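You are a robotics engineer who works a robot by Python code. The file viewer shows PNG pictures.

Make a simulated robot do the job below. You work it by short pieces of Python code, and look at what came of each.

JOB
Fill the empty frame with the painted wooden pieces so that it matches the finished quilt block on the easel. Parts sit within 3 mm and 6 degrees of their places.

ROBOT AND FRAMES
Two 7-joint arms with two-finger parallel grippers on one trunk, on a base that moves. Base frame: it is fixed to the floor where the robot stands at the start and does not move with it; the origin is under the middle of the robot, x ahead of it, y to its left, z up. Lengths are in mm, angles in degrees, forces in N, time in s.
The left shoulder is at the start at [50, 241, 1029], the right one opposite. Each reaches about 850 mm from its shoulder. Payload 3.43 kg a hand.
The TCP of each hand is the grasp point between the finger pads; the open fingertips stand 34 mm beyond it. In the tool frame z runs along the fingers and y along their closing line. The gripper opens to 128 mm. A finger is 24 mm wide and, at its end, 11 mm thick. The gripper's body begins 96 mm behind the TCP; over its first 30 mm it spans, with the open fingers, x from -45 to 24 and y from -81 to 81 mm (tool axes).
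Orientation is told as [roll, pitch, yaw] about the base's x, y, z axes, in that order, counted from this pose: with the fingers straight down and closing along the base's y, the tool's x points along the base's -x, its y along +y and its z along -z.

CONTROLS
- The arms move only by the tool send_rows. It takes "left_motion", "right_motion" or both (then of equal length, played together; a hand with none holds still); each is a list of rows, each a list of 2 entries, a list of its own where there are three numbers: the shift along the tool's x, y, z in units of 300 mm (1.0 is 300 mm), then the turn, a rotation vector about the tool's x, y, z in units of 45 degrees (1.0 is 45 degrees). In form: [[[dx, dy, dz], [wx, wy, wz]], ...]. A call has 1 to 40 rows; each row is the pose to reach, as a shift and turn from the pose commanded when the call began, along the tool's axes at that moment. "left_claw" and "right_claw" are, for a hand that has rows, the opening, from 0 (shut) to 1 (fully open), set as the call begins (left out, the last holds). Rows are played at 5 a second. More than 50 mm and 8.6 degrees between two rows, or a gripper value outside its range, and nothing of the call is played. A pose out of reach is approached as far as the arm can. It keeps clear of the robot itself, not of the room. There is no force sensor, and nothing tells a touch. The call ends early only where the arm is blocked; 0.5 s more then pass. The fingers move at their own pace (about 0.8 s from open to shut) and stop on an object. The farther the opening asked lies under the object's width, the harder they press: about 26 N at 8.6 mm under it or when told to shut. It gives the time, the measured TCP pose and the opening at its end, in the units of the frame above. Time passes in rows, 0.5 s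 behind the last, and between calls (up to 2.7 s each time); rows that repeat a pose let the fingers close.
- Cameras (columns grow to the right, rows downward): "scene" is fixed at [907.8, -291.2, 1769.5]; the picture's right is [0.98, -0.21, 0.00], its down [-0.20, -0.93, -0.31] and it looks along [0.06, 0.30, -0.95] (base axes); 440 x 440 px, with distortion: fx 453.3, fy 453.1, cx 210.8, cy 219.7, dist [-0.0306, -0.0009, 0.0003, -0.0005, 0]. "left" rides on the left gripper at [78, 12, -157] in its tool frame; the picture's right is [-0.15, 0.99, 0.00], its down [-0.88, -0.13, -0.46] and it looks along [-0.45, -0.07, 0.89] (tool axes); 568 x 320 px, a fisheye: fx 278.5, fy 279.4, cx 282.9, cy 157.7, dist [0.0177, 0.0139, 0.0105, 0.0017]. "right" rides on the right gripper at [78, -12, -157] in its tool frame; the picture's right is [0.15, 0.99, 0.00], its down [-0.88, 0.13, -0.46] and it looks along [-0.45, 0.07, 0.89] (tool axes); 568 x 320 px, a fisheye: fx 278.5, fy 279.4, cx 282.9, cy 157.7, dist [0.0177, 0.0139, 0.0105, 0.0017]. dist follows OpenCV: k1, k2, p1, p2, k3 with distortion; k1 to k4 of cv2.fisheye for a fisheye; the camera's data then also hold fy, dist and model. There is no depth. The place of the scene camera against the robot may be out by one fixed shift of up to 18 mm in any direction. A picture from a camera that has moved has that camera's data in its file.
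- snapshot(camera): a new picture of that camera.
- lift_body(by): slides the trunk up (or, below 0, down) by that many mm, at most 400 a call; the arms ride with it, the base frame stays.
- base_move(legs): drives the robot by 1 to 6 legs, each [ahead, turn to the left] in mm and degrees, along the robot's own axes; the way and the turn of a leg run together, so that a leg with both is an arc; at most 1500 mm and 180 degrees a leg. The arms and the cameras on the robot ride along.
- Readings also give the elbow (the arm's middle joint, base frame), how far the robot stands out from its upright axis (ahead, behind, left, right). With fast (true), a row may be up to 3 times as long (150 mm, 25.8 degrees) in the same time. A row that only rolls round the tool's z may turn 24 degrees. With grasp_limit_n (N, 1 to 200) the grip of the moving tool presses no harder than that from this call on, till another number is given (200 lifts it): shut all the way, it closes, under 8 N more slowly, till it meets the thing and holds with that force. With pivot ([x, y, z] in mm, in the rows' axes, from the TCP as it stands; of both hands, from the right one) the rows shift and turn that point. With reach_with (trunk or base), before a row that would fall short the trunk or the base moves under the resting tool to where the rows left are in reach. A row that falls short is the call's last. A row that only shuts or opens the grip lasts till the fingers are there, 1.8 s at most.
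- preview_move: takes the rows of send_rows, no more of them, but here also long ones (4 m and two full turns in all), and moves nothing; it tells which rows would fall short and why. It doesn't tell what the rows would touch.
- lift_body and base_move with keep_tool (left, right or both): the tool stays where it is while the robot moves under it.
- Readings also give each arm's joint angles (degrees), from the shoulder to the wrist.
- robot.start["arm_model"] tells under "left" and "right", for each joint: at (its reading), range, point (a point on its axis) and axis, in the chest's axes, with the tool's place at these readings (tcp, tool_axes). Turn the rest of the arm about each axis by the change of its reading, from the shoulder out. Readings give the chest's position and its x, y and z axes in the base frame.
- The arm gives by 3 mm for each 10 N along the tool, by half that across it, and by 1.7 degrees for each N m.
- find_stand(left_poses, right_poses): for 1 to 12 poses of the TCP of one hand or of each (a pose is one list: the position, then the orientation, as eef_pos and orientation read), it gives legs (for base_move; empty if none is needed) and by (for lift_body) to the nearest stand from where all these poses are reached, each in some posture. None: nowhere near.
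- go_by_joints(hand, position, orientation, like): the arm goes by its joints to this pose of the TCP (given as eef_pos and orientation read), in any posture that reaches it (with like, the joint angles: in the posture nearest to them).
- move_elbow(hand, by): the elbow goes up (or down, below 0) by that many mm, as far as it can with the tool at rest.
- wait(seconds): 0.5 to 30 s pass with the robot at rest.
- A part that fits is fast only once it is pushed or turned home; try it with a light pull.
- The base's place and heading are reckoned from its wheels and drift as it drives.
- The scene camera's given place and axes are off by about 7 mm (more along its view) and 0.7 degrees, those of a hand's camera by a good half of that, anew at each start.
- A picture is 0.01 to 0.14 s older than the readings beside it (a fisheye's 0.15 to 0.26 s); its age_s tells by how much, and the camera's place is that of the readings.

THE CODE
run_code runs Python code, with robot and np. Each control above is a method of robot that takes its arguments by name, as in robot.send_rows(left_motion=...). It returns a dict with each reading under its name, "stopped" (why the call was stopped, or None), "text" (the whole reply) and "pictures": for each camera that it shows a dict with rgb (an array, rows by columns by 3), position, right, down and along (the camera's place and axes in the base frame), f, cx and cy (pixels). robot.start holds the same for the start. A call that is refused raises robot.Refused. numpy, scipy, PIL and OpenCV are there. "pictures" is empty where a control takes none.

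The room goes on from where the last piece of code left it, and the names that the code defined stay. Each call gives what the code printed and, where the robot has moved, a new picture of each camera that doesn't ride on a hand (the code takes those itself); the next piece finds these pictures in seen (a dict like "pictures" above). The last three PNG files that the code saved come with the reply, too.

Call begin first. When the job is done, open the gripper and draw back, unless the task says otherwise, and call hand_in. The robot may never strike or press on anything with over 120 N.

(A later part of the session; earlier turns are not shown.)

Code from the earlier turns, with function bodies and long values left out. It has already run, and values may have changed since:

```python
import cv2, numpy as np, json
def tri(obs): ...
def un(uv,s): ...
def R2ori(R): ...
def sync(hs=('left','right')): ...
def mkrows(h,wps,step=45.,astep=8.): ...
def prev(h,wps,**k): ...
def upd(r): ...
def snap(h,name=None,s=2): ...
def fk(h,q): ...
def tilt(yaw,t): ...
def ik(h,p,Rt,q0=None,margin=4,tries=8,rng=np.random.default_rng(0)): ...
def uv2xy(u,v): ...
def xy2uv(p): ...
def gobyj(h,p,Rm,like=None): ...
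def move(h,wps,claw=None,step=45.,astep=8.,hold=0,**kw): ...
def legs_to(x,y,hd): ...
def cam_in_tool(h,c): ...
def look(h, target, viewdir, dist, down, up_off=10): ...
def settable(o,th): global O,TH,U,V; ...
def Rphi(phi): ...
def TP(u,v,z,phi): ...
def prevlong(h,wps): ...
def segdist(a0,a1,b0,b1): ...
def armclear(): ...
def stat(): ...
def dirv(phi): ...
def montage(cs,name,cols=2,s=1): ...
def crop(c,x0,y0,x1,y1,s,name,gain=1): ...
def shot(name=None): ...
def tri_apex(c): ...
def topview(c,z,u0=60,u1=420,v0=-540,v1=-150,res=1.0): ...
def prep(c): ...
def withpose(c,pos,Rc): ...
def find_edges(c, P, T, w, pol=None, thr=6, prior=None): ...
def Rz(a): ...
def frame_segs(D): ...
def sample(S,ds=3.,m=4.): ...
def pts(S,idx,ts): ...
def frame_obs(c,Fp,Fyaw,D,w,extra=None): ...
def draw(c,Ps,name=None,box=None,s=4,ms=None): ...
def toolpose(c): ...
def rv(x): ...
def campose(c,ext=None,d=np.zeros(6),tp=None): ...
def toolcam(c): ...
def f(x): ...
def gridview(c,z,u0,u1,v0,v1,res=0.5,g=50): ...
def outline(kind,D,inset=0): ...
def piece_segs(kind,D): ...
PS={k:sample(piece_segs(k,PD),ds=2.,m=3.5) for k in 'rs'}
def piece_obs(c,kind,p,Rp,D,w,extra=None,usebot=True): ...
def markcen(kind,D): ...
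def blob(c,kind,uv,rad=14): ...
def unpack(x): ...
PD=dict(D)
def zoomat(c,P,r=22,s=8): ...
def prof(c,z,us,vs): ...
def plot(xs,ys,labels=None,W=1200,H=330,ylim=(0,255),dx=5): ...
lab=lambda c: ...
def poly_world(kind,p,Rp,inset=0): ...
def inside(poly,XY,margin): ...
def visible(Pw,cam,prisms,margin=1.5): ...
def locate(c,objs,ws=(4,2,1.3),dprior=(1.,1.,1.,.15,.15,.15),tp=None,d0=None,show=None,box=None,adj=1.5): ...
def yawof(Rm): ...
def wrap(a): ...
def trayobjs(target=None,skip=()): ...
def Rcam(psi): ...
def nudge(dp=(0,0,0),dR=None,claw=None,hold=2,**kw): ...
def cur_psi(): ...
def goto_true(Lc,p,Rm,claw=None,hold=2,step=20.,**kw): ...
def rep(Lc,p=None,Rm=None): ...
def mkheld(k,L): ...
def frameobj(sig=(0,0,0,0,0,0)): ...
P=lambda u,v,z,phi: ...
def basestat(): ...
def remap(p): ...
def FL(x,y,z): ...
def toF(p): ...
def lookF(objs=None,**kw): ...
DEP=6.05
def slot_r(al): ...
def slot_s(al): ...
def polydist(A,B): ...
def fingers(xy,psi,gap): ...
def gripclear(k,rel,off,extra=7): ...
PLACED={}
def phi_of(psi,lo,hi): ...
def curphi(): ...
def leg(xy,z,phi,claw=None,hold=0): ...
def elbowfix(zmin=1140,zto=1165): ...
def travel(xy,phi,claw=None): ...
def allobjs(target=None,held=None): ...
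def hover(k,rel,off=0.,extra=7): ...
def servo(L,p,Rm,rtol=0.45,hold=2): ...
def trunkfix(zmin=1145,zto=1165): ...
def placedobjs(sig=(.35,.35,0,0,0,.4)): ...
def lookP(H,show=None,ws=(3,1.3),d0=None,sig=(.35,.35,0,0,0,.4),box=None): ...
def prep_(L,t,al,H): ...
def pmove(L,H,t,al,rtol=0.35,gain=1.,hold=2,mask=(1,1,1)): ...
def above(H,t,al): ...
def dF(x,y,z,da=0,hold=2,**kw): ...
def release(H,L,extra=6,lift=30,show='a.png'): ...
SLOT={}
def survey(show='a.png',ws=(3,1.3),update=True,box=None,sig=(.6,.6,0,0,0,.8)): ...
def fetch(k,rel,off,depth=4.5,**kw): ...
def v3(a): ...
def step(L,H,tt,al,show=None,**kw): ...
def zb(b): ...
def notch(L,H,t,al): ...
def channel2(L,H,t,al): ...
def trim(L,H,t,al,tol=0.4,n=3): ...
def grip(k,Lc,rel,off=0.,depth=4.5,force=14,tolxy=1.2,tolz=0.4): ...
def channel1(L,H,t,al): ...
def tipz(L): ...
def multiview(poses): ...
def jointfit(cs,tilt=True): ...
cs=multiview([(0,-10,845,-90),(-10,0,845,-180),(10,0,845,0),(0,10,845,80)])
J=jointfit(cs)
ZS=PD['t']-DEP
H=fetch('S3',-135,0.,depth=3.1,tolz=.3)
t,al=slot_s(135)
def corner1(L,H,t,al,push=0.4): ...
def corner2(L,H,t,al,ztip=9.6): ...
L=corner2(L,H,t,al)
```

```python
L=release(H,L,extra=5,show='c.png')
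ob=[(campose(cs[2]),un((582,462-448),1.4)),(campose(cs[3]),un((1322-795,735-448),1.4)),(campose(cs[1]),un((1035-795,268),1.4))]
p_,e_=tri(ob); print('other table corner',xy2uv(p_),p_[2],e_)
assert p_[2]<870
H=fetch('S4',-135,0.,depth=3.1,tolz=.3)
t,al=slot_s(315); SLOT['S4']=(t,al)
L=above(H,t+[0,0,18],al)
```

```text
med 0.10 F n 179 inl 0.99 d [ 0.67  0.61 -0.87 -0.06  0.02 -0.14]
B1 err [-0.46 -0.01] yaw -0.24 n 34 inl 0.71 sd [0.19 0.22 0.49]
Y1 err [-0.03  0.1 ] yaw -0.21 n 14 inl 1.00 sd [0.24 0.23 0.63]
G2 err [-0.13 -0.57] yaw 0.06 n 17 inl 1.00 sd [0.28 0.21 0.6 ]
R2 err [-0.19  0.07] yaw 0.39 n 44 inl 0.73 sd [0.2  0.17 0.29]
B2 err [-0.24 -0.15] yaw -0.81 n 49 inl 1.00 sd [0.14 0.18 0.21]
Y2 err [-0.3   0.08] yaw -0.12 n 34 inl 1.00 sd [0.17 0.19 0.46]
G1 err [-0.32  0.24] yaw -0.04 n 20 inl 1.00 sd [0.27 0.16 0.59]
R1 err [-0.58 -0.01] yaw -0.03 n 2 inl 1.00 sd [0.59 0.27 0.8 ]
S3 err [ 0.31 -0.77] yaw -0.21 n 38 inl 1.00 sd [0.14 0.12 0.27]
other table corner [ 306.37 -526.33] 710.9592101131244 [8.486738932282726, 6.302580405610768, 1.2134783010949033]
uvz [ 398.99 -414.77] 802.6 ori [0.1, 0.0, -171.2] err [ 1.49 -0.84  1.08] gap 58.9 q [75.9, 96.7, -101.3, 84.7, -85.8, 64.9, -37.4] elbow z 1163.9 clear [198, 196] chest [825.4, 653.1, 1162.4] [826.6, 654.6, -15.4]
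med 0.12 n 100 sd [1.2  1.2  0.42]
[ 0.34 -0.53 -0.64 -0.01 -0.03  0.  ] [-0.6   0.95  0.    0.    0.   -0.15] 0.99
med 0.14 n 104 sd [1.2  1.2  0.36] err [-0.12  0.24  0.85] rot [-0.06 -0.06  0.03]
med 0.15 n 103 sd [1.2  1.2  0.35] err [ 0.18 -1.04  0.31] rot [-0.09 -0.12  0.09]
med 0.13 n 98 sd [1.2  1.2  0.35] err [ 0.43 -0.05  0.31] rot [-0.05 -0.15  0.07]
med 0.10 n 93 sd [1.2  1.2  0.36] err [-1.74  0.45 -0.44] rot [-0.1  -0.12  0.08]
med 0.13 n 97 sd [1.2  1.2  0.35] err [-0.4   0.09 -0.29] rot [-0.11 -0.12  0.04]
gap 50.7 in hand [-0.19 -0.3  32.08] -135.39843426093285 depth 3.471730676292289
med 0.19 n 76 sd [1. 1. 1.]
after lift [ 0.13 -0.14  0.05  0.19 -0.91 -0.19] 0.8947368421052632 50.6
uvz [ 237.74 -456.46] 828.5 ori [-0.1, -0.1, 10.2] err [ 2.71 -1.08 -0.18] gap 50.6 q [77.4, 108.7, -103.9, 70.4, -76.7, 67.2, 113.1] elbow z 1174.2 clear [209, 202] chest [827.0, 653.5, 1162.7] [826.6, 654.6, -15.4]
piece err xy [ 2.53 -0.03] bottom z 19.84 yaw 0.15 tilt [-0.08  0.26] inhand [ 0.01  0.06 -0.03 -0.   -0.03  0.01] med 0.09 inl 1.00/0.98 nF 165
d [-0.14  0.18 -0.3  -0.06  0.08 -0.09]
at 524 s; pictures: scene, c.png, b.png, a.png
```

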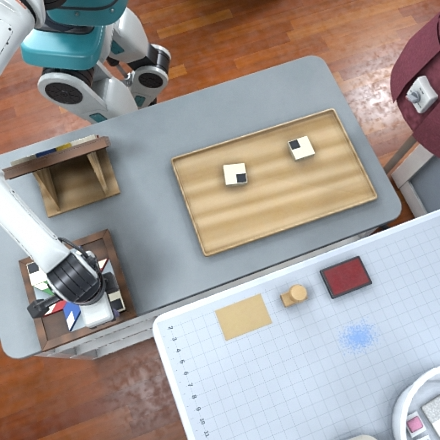

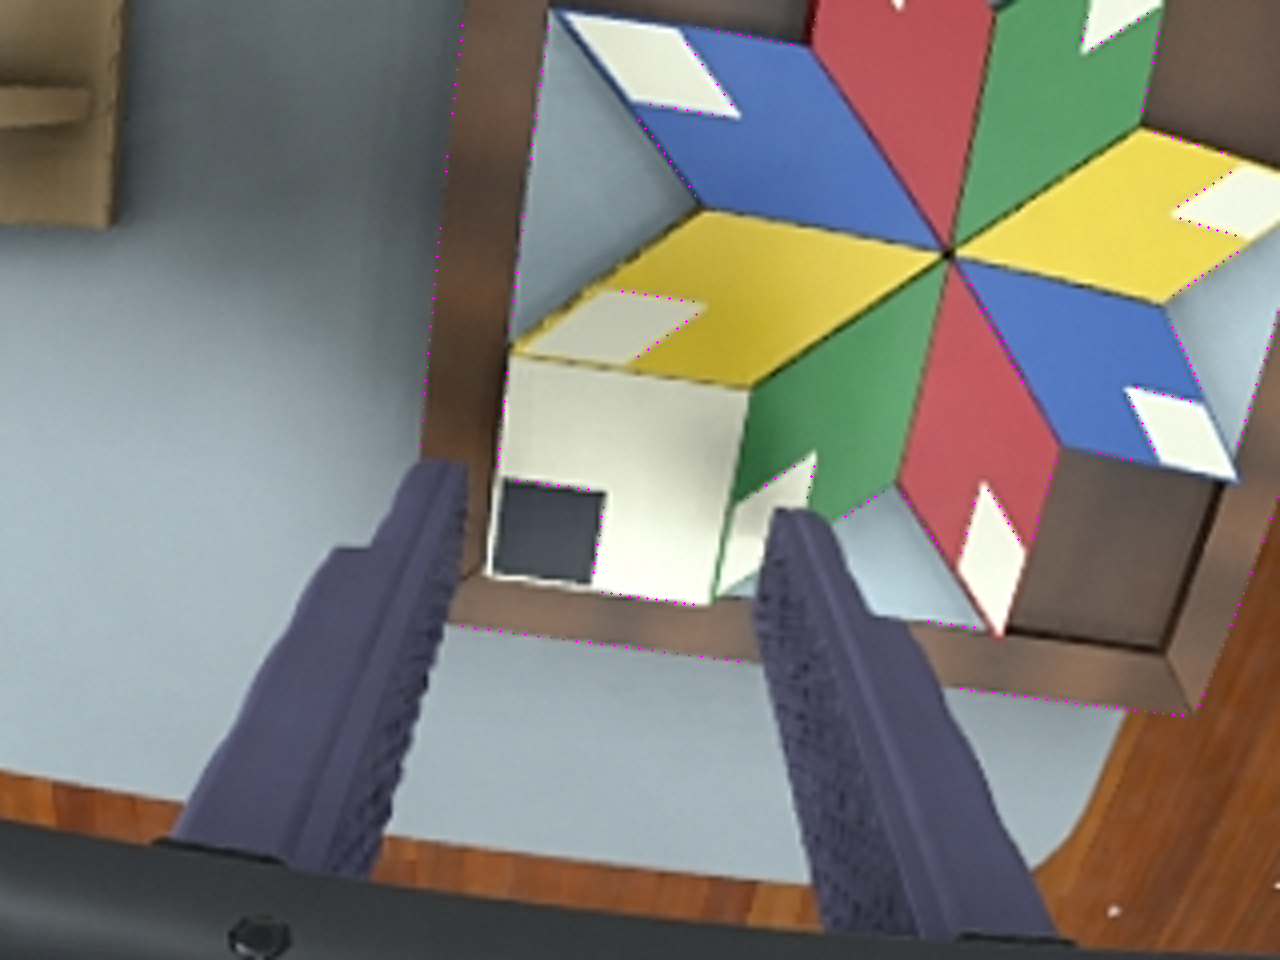

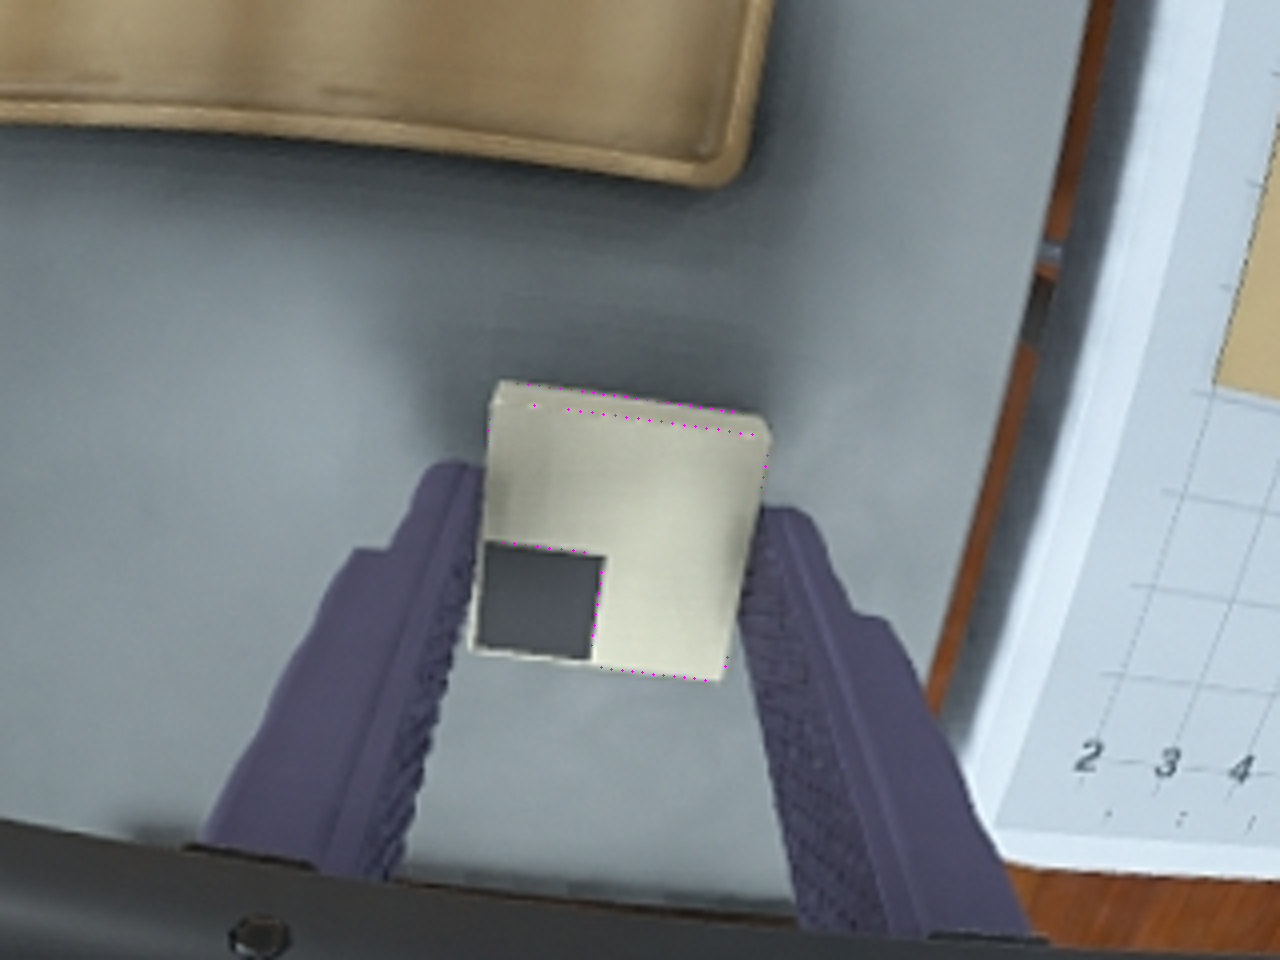

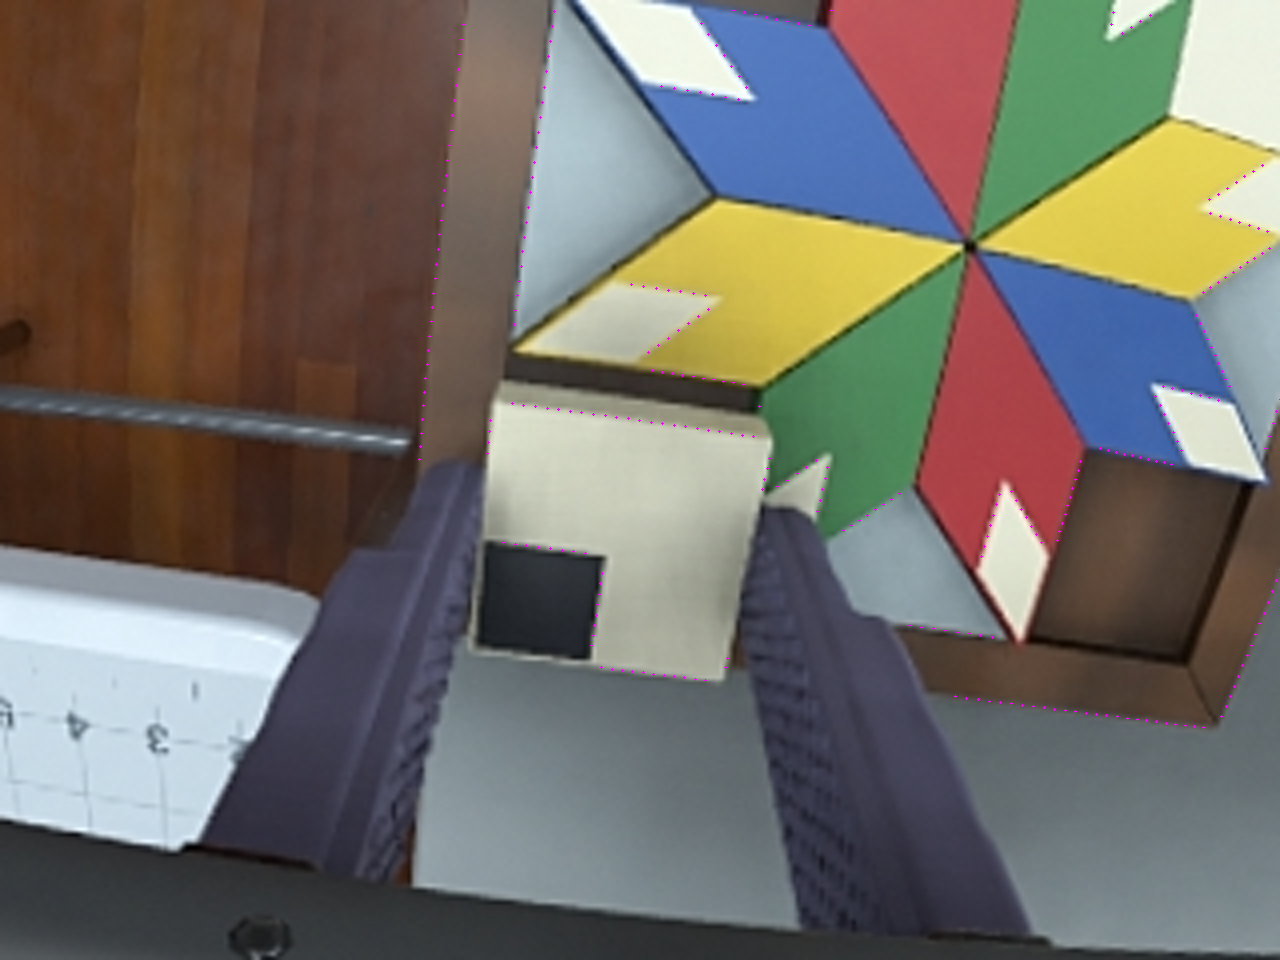

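```python
L=corner1(L,H,t,al)
assert ((L['pp']-t)*np.r_[np.sign(dirv(al)),0])[:2].max()<0.05
L=corner2(L,H,t,al)
```

```text
piece err xy [ 2.03 -3.69] bottom z 12.61 yaw 0.15 tilt [-0.1   0.33] inhand [ 0.02  0.05 -0.02  0.   -0.01 -0.01] med 0.09 inl 0.98/0.98 nF 166
piece err xy [ 2.19 -3.66] bottom z 12.68 yaw 0.16 tilt [-0.12  0.32] inhand [ 0.02  0.05 -0.02 -0.   -0.02 -0.01] med 0.08 inl 1.00/0.97 nF 167
piece err xy [ 2.45 -2.65] bottom z 12.57 yaw 0.14 tilt [-0.13  0.32] inhand [ 0.01  0.06 -0.03 -0.   -0.03  0.01] med 0.08 inl 1.00/0.98 nF 166
piece err xy [ 1.41 -2.1 ] bottom z 1.85 yaw 0.09 tilt [-0.12  0.28] inhand [-0.01  0.08 -0.04 -0.01 -0.04  0.06] med 0.08 inl 1.00/0.99 nF 182
piece err xy [ 1.19 -0.86] bottom z 1.62 yaw 0.09 tilt [-0.11  0.33] inhand [-0.01  0.05 -0.03 -0.01 -0.04  0.06] med 0.08 inl 1.00/0.99 nF 182
  outward [1.19 0.86]
piece err xy [0.06 0.57] bottom z 1.35 yaw 0.10 tilt [-0.11  0.27] inhand [-0.01  0.07 -0.04 -0.01 -0.04  0.05] med 0.09 inl 0.98/0.97 nF 181
  outward [ 0.06 -0.57]
piece err xy [-0.02  0.53] bottom z 2.50 yaw 0.09 tilt [-0.16  0.31] inhand [-0.01  0.07 -0.04 -0.01 -0.04  0.05] med 0.10 inl 1.00/0.98 nF 184
  outward [-0.02 -0.53]
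piece err xy [-0.25  0.54] bottom z 1.19 yaw 0.10 tilt [-0.12  0.27] inhand [-0.01  0.07 -0.04 -0.01 -0.04  0.05] med 0.10 inl 1.00/0.98 nF 181
  outward [-0.25 -0.54]
B1 [0.14 0.13 0.02]; Y1 [ 0.08  0.06 -0.13]; G2 [ 0.05 -0.22  0.01]; R2 [ 0.05 -0.09 -0.04]; B2 [-0.08  0.15  0.03]; Y2 [ 0.11 -0.16  0.04]; G1 [-0.1   0.14  0.05]; R1 [0.06 0.03 0.23]; S3 [-0.06  0.09 -0.04]; piece err xy [-0.04  0.27] bottom z -0.97 yaw 0.10 tilt [-0.12  0.3 ] inhand [-0.    0.04 -0.03 -0.   -0.04  0.08] med 0.09 inl 1.00/0.99 nF 181
tips 10.425266939329234 lag 0.37771083963728547
piece err xy [-0.19  0.44] bottom z -2.04 yaw 0.03 tilt [-0.11  0.28] inhand [-0.    0.03 -0.03  0.   -0.04  0.13] med 0.09 inl 0.98/0.99 nF 183
tips 9.353112885464341 lag -0.37067715543504354
free in-hand fit [ 0.09  0.03 -0.31  0.43 -0.29  0.21]
at 531 s; pictures: scene, a.png, b.png
```

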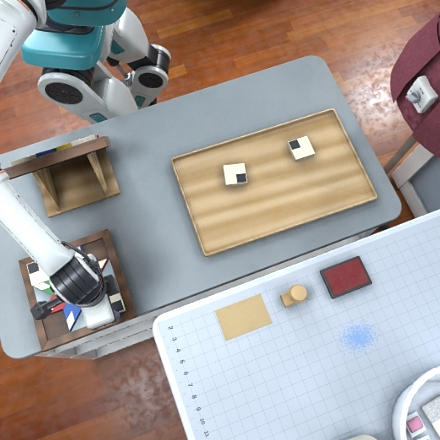

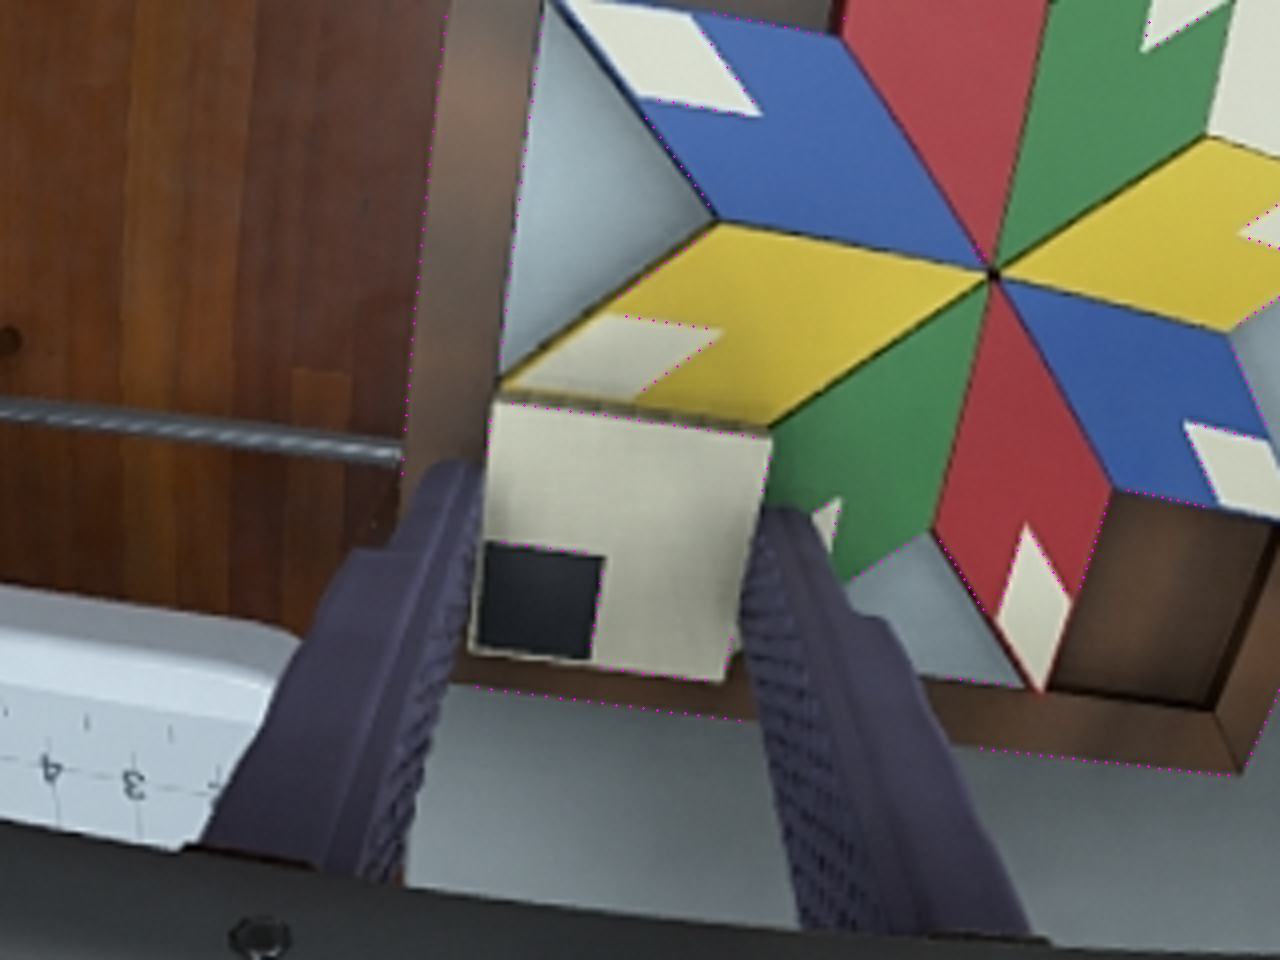

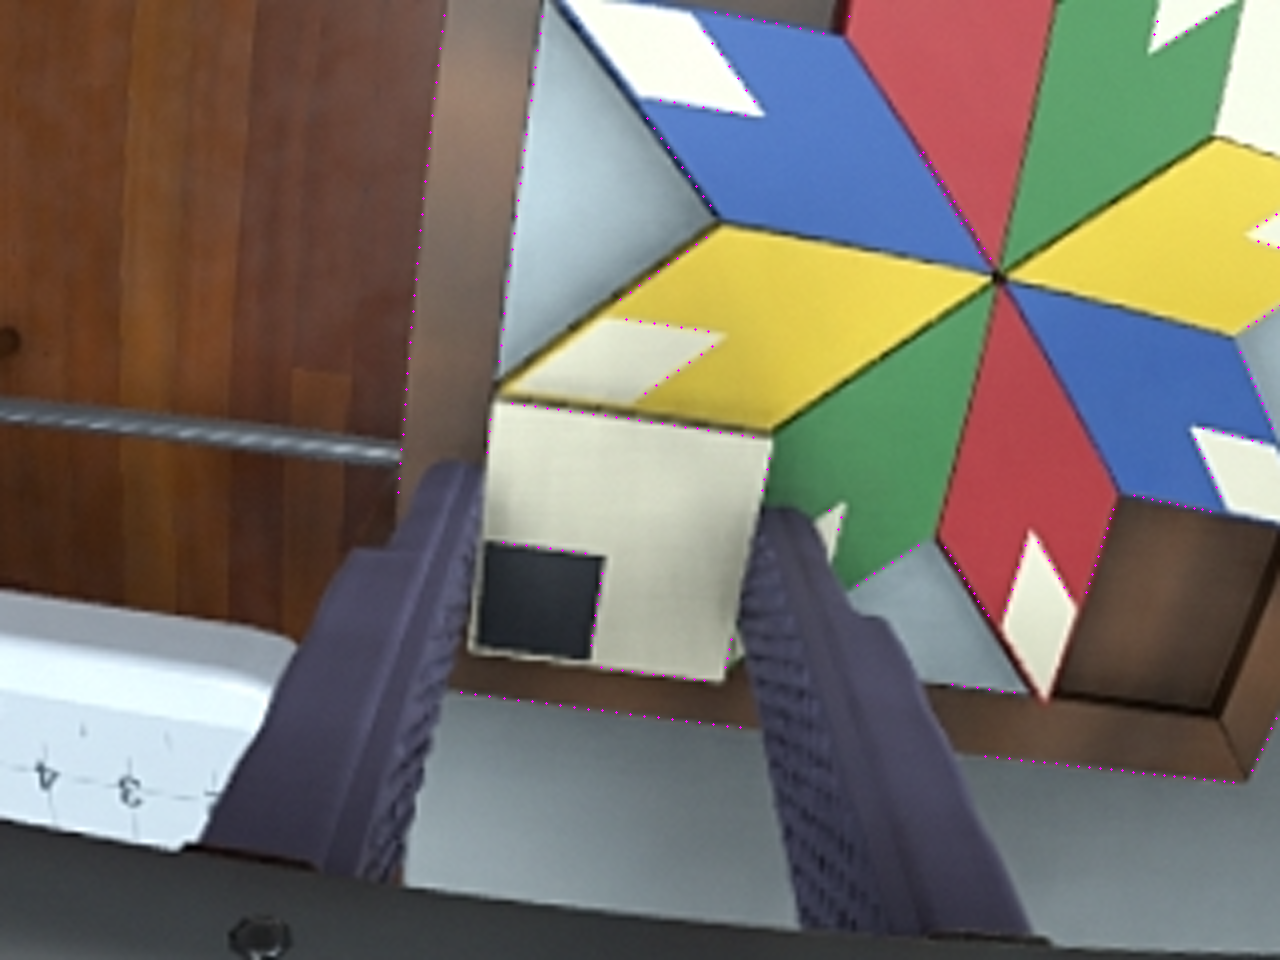

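```python
L=release(H,L,extra=5,show='c.png')
H=fetch('S1',135,0.,depth=3.1,tolz=.3)
t,al=slot_s(225); SLOT['S1']=(t,al)
L=above(H,t+[0,0,18],al)
```

```text
med 0.09 F n 185 inl 0.97 d [ 0.82 -0.67  0.43 -0.03  0.04 -0.14]
B1 err [-0.38  0.17] yaw -0.51 n 48 inl 1.00 sd [0.13 0.18 0.21]
Y1 err [-0.13  0.3 ] yaw -0.42 n 24 inl 1.00 sd [0.22 0.18 0.53]
G2 err [-0.04 -0.21] yaw 0.32 n 10 inl 1.00 sd [0.32 0.24 0.68]
R2 err [-0.44 -0.12] yaw 0.22 n 15 inl 1.00 sd [0.35 0.26 0.48]
B2 err [-0.25 -0.1 ] yaw -0.78 n 43 inl 0.77 sd [0.17 0.18 0.24]
Y2 err [-0.26 -0.03] yaw -0.02 n 14 inl 1.00 sd [0.24 0.23 0.63]
G1 err [-0.03  0.24] yaw 0.39 n 17 inl 1.00 sd [0.26 0.19 0.57]
R1 err [-0.39  0.07] yaw 0.47 n 47 inl 0.79 sd [0.19 0.15 0.23]
S3 err [ 0.24 -0.66] yaw -0.28 n 21 inl 1.00 sd [0.21 0.16 0.52]
S4 err [-0.22  0.23] yaw 0.05 n 38 inl 1.00 sd [0.14 0.12 0.28]
uvz [ 609.74 -270.49] 808.7 ori [0.3, 0.1, -94.0] err [ 3.26 -3.43  1.51] gap 58.1 q [77.4, 72.7, -96.3, 100.3, -97.2, 72.5, -72.4] elbow z 1135.6 clear [180, 178] chest [825.2, 652.6, 1163.9] [826.6, 654.5, -15.4]
med 0.13 n 228 sd [0.39 0.54 0.33]
[-0.44  0.66  0.01  0.03 -0.05  0.09] [-0.11 -0.23  0.    0.    0.    0.2 ] 0.9903846153846154
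med 0.14 n 229 sd [0.38 0.54 0.31] err [0.05 0.35 0.27] rot [ 0.2  -0.26 -0.04]
med 0.14 n 229 sd [0.37 0.54 0.29] err [0.3  0.14 0.43] rot [ 0.19 -0.27 -0.  ]
med 0.14 n 229 sd [0.37 0.54 0.3 ] err [-0.71  0.75  0.65] rot [ 0.15 -0.31  0.01]
med 0.15 n 227 sd [0.37 0.54 0.3 ] err [-0.87  0.46 -0.53] rot [ 0.17 -0.26 -0.01]
med 0.14 n 230 sd [0.37 0.54 0.29] err [-0.83  0.69 -0.31] rot [ 0.18 -0.26  0.01]
med 0.12 n 229 sd [0.37 0.54 0.29] err [ 0.13 -0.36 -0.4 ] rot [ 0.2  -0.26 -0.02]
med 0.13 n 229 sd [0.37 0.54 0.28] err [-0.11 -0.35 -0.36] rot [ 0.18 -0.27 -0.05]
med 0.13 n 230 sd [0.37 0.54 0.29] err [0.23 0.5  0.64] rot [ 0.15 -0.27  0.02]
gap 50.8 in hand [-0.62 -0.31 32.92] 135.04021839055932 depth 2.6278250020880662
med 0.13 n 186 sd [0.39 0.47 0.56]
after lift [ 0.14 -0.02  0.06 -0.75 -1.15 -0.05] 0.9104477611940298 50.8
uvz [ 112.46 -456.5 ] 831.0 ori [0.0, 0.1, -169.5] err [ 2.2  -1.57  1.48] gap 50.8 q [82.9, 113.3, -111.4, 54.1, -70.5, 69.5, -89.0] elbow z 1164.3 clear [199, 190] chest [825.6, 652.6, 1158.9] [826.6, 654.6, -15.4]
piece err xy [ 3.49 -1.37] bottom z 20.29 yaw 0.27 tilt [ 0.08 -0.29] inhand [ 0.24 -0.02 -0.04 -0.   -0.06 -0.25] med 0.11 inl 0.85/0.97 nF 159
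d [ 1.43  0.4  -0.54 -0.03 -0.11 -0.09]
at 560 s; pictures: scene, c.png, b.png, a.png
```

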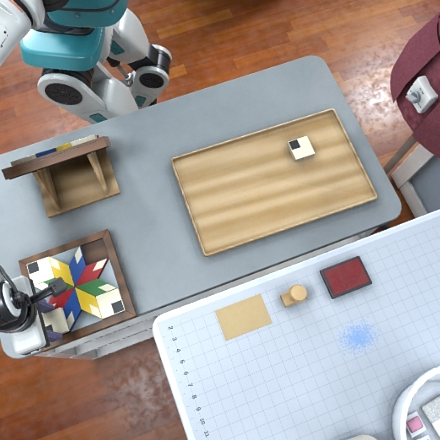

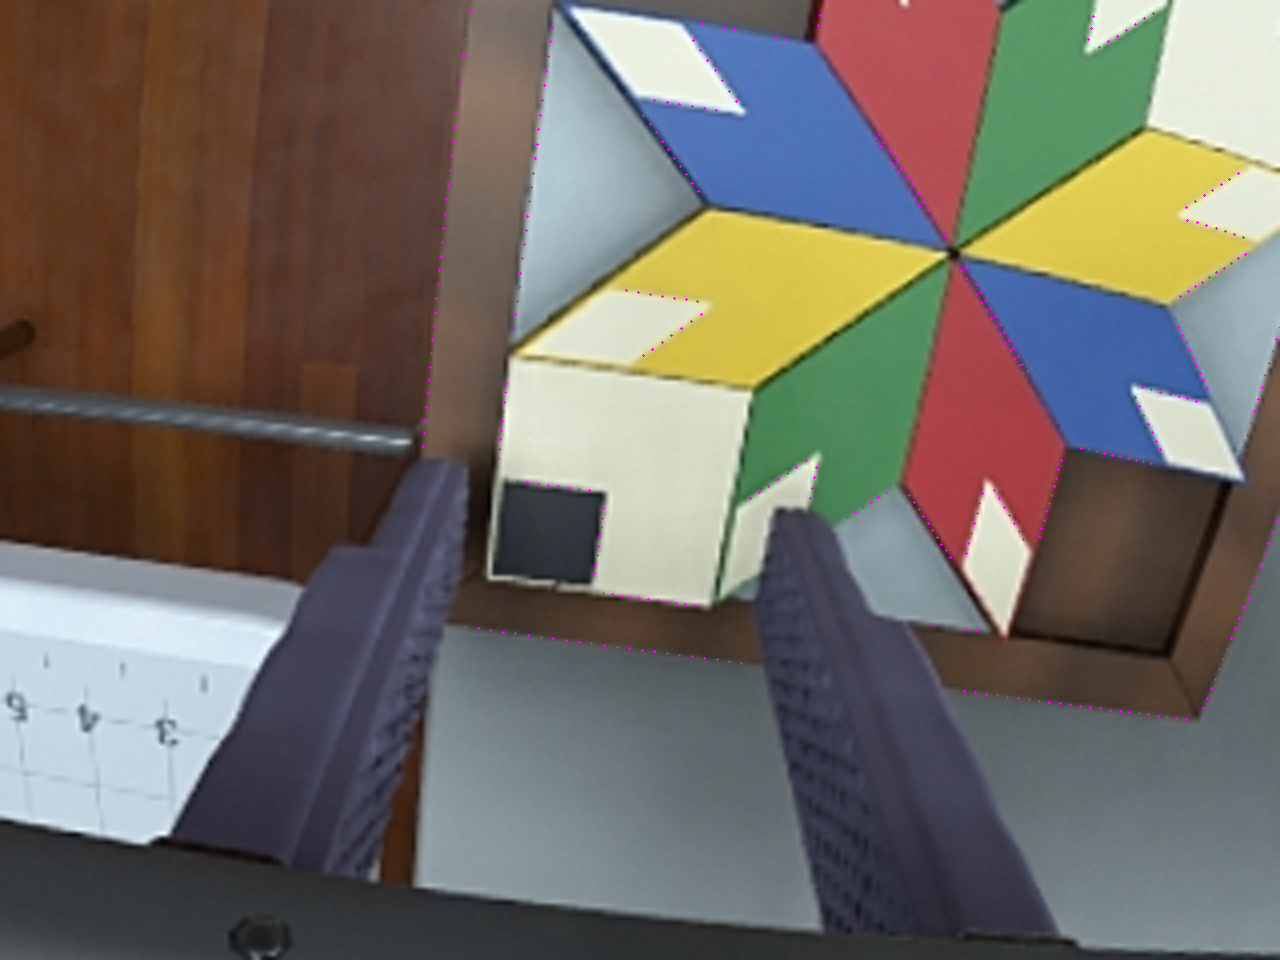

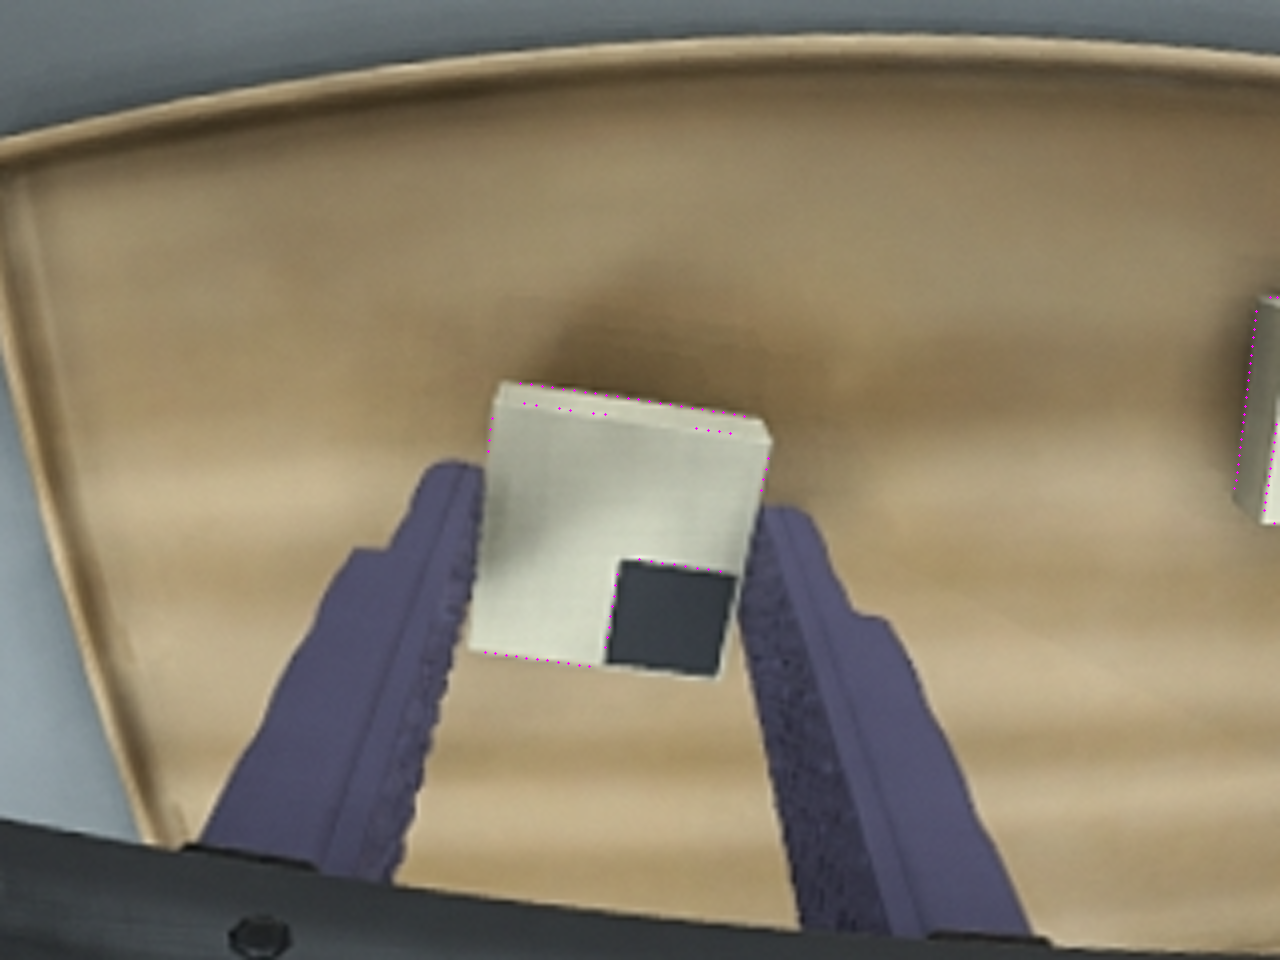

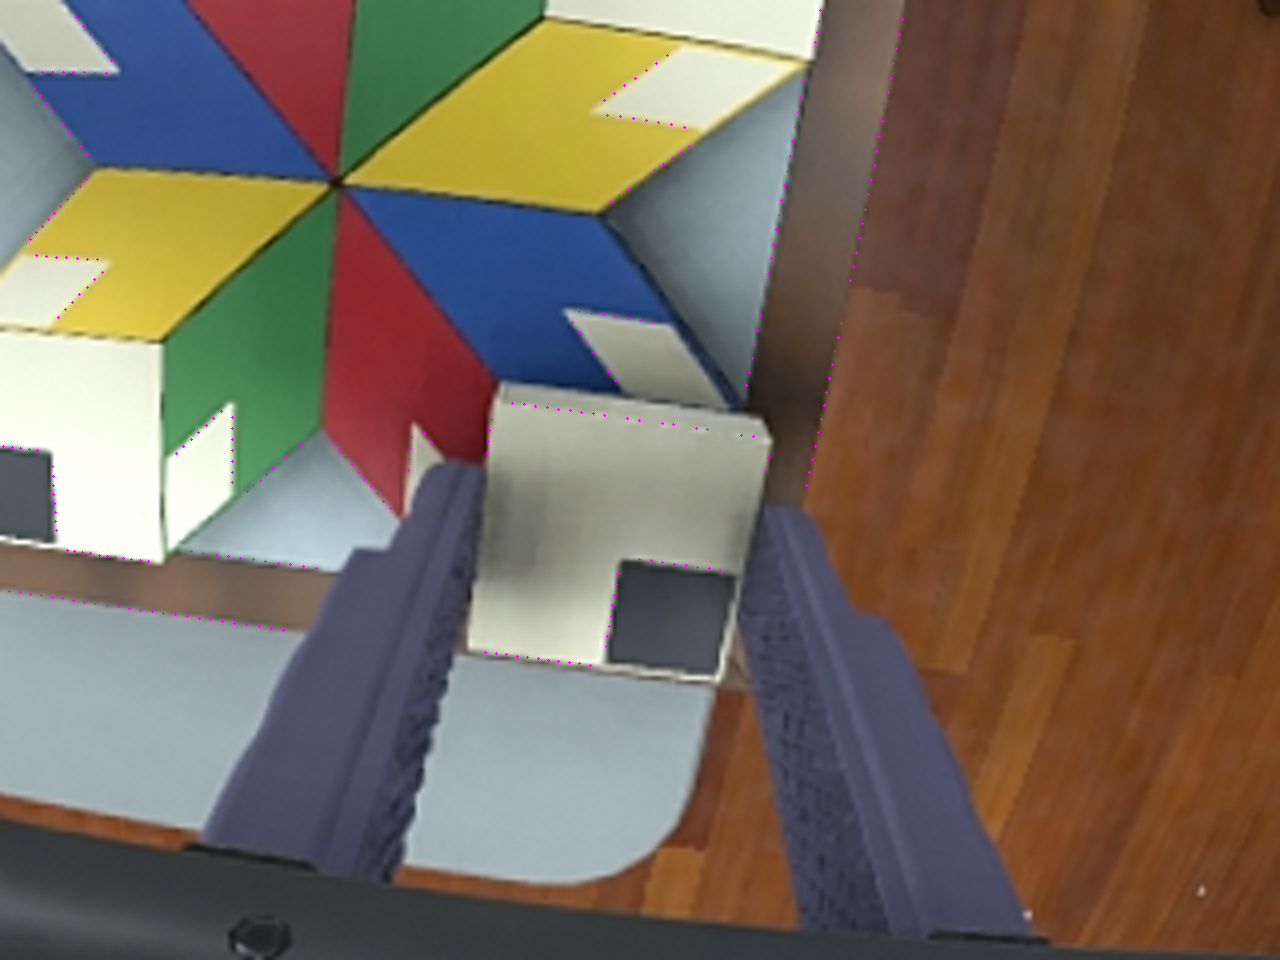

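```python
L=corner1(L,H,t,al)
assert ((L['pp']-t)*np.r_[np.sign(dirv(al)),0])[:2].max()<0.05
L=corner2(L,H,t,al)
```

```text
piece err xy [-3.01 -2.81] bottom z 11.75 yaw 0.20 tilt [ 0.05 -0.28] inhand [ 0.13 -0.01 -0.03 -0.   -0.04 -0.15] med 0.11 inl 0.95/0.98 nF 158
piece err xy [-3.36 -2.43] bottom z 1.88 yaw 0.14 tilt [ 0.04 -0.25] inhand [ 0.04 -0.   -0.03 -0.   -0.03 -0.12] med 0.12 inl 0.98/0.99 nF 177
piece err xy [-0.51 -1.5 ] bottom z 1.66 yaw 0.26 tilt [ 0.09 -0.3 ] inhand [ 0.07 -0.01 -0.03 -0.   -0.04 -0.14] med 0.13 inl 0.98/0.99 nF 178
  outward [0.51 1.5 ]
piece err xy [0.08 0.22] bottom z 1.64 yaw 0.16 tilt [ 0.08 -0.26] inhand [ 0.06 -0.01 -0.03 -0.   -0.04 -0.12] med 0.10 inl 0.98/0.99 nF 176
  outward [-0.08 -0.22]
piece err xy [-0.    0.29] bottom z 1.63 yaw 0.15 tilt [ 0.06 -0.3 ] inhand [ 0.06 -0.01 -0.03 -0.   -0.04 -0.12] med 0.11 inl 0.98/0.98 nF 176
  outward [ 0.   -0.29]
piece err xy [0.62 0.06] bottom z 1.47 yaw 0.15 tilt [ 0.08 -0.35] inhand [ 0.05 -0.01 -0.03 -0.   -0.03 -0.13] med 0.11 inl 0.98/0.98 nF 177
  outward [-0.62 -0.06]
piece err xy [ 0.72 -0.11] bottom z 2.12 yaw 0.16 tilt [ 0.09 -0.35] inhand [ 0.06 -0.01 -0.03 -0.   -0.04 -0.14] med 0.11 inl 0.98/0.98 nF 177
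  outward [-0.72  0.11]
piece err xy [0.39 0.77] bottom z 2.19 yaw 0.06 tilt [-0.01 -0.27] inhand [ 0.08  0.02 -0.04 -0.   -0.04 -0.12] med 0.10 inl 0.96/0.98 nF 177
B1 [ 0.12 -0.15  0.13]; Y1 [-0.02  0.03  0.02]; G2 [-0.1  -0.02 -0.27]; R2 [-0.03  0.33  0.03]; B2 [0.39 0.19 0.72]; Y2 [ 0.33  0.06 -0.09]; G1 [-0.  0.  0.]; R1 [-0. -0. -0.]; S3 [-0.28  0.58  0.2 ]; S4 [ 0.01 -0.04  0.02]; piece err xy [-0.95  1.26] bottom z -2.00 yaw 0.05 tilt [-0.01 -0.28] inhand [ 0.03  0.01 -0.03 -0.01 -0.03 -0.1 ] med 0.13 inl 1.00/0.99 nF 178
tips 10.248321352095402 lag -0.07633945745920911
piece err xy [-0.93  1.24] bottom z -2.21 yaw 0.04 tilt [ 0.05 -0.42] inhand [ 0.03  0.01 -0.03 -0.01 -0.03 -0.08] med 0.12 inl 1.00/0.98 nF 179
tips 10.039874787151419 lag 0.3426265843371088
free in-hand fit [ 0.15 -0.03 -0.35 -0.47 -0.17 -0.2 ]
at 568 s; pictures: scene, a.png, b.png
```

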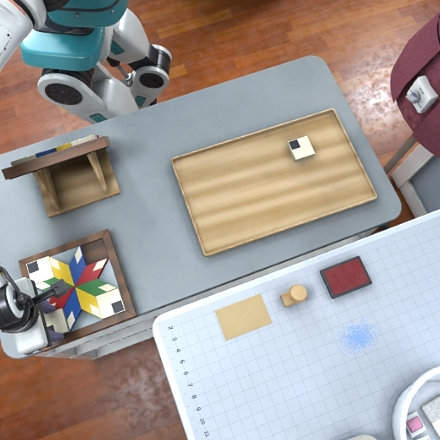

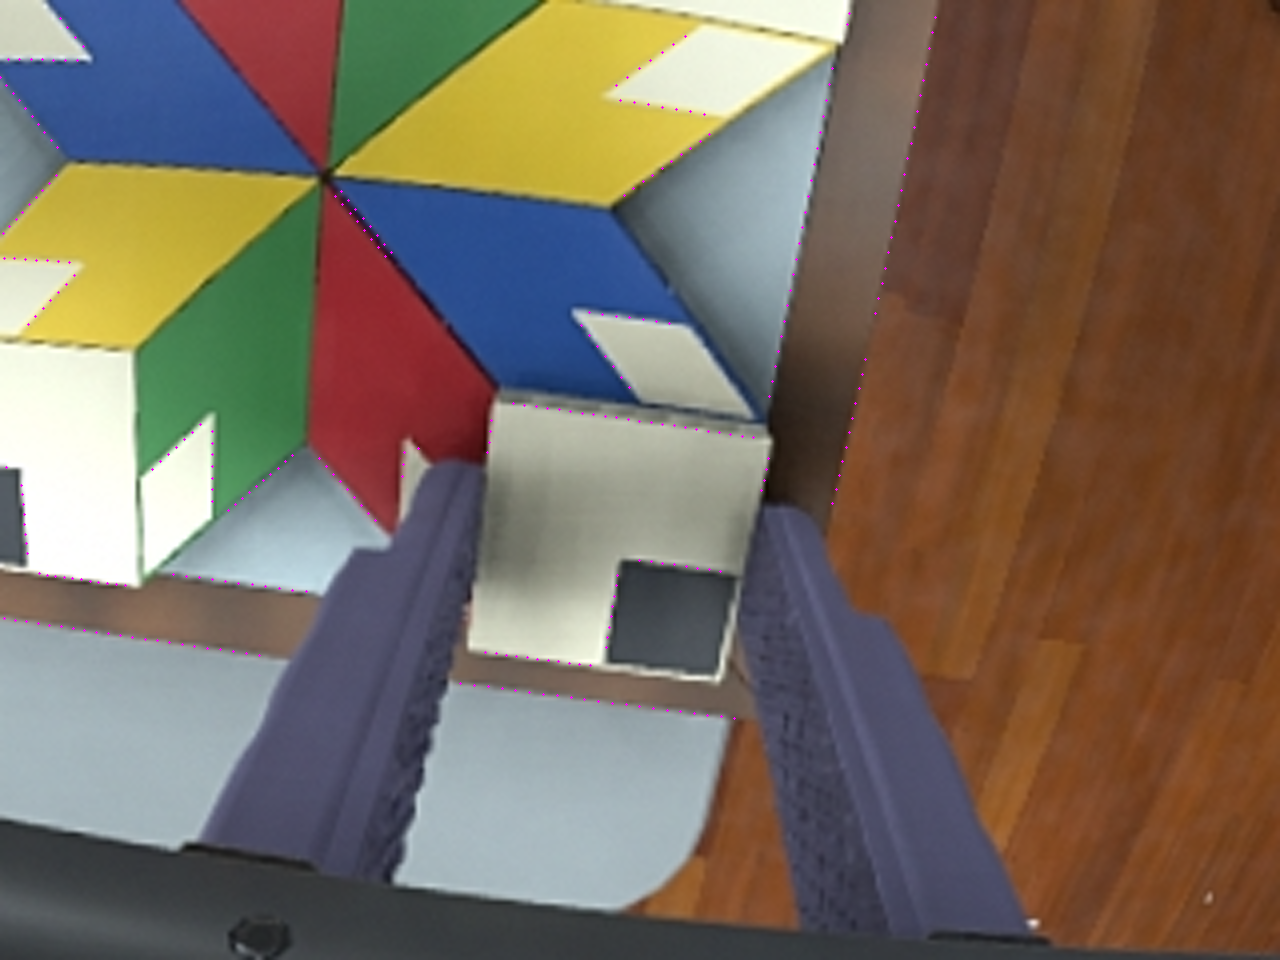

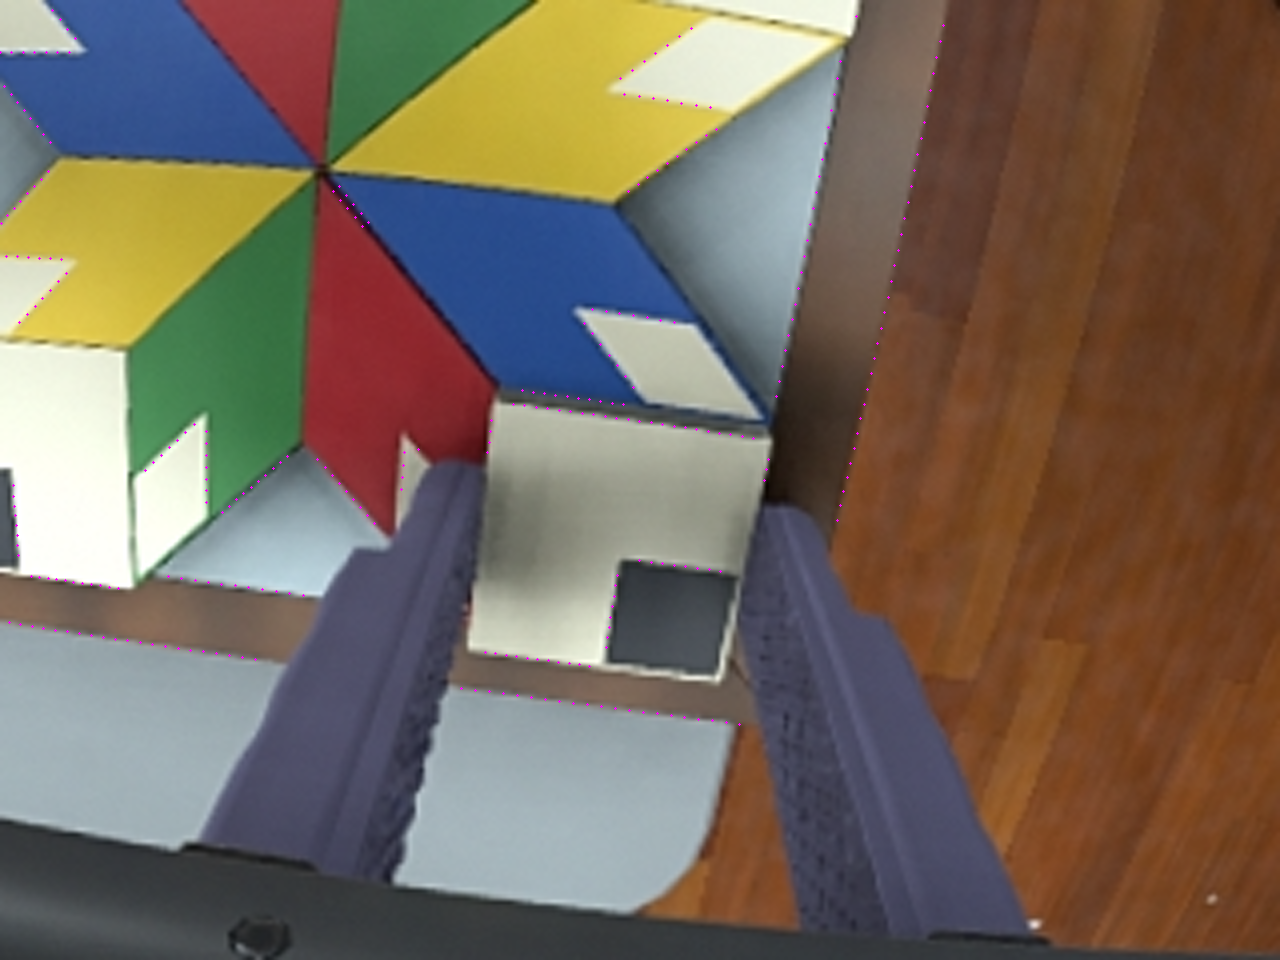

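```python
dF(0.7,-0.6,-0.2); L=lookP(H,d0=L['d'],show='a.png'); prep_(L,t,al,H); print('tips',tipz(L),L['d'])
Lh=lookP({**H,'sig':np.array([.7,.7,.7,1.5,1.5,1.]),'bot':False},d0=L['d']); print('free in-hand fit',Lh['o'][H['name']]['e'])
```

```text
piece err xy [-0.29  1.03] bottom z -2.83 yaw 0.14 tilt [ 0.14 -0.44] inhand [ 0.01  0.01 -0.02 -0.01 -0.02 -0.1 ] med 0.12 inl 1.00/0.98 nF 180
tips 9.41870389325625 [ 0.38 -0.97 -0.82  0.13 -0.09 -0.04]
free in-hand fit [ 0.1  -0.02 -0.31 -0.44 -0.07 -0.21]
at 568 s; pictures: scene, a.png
```

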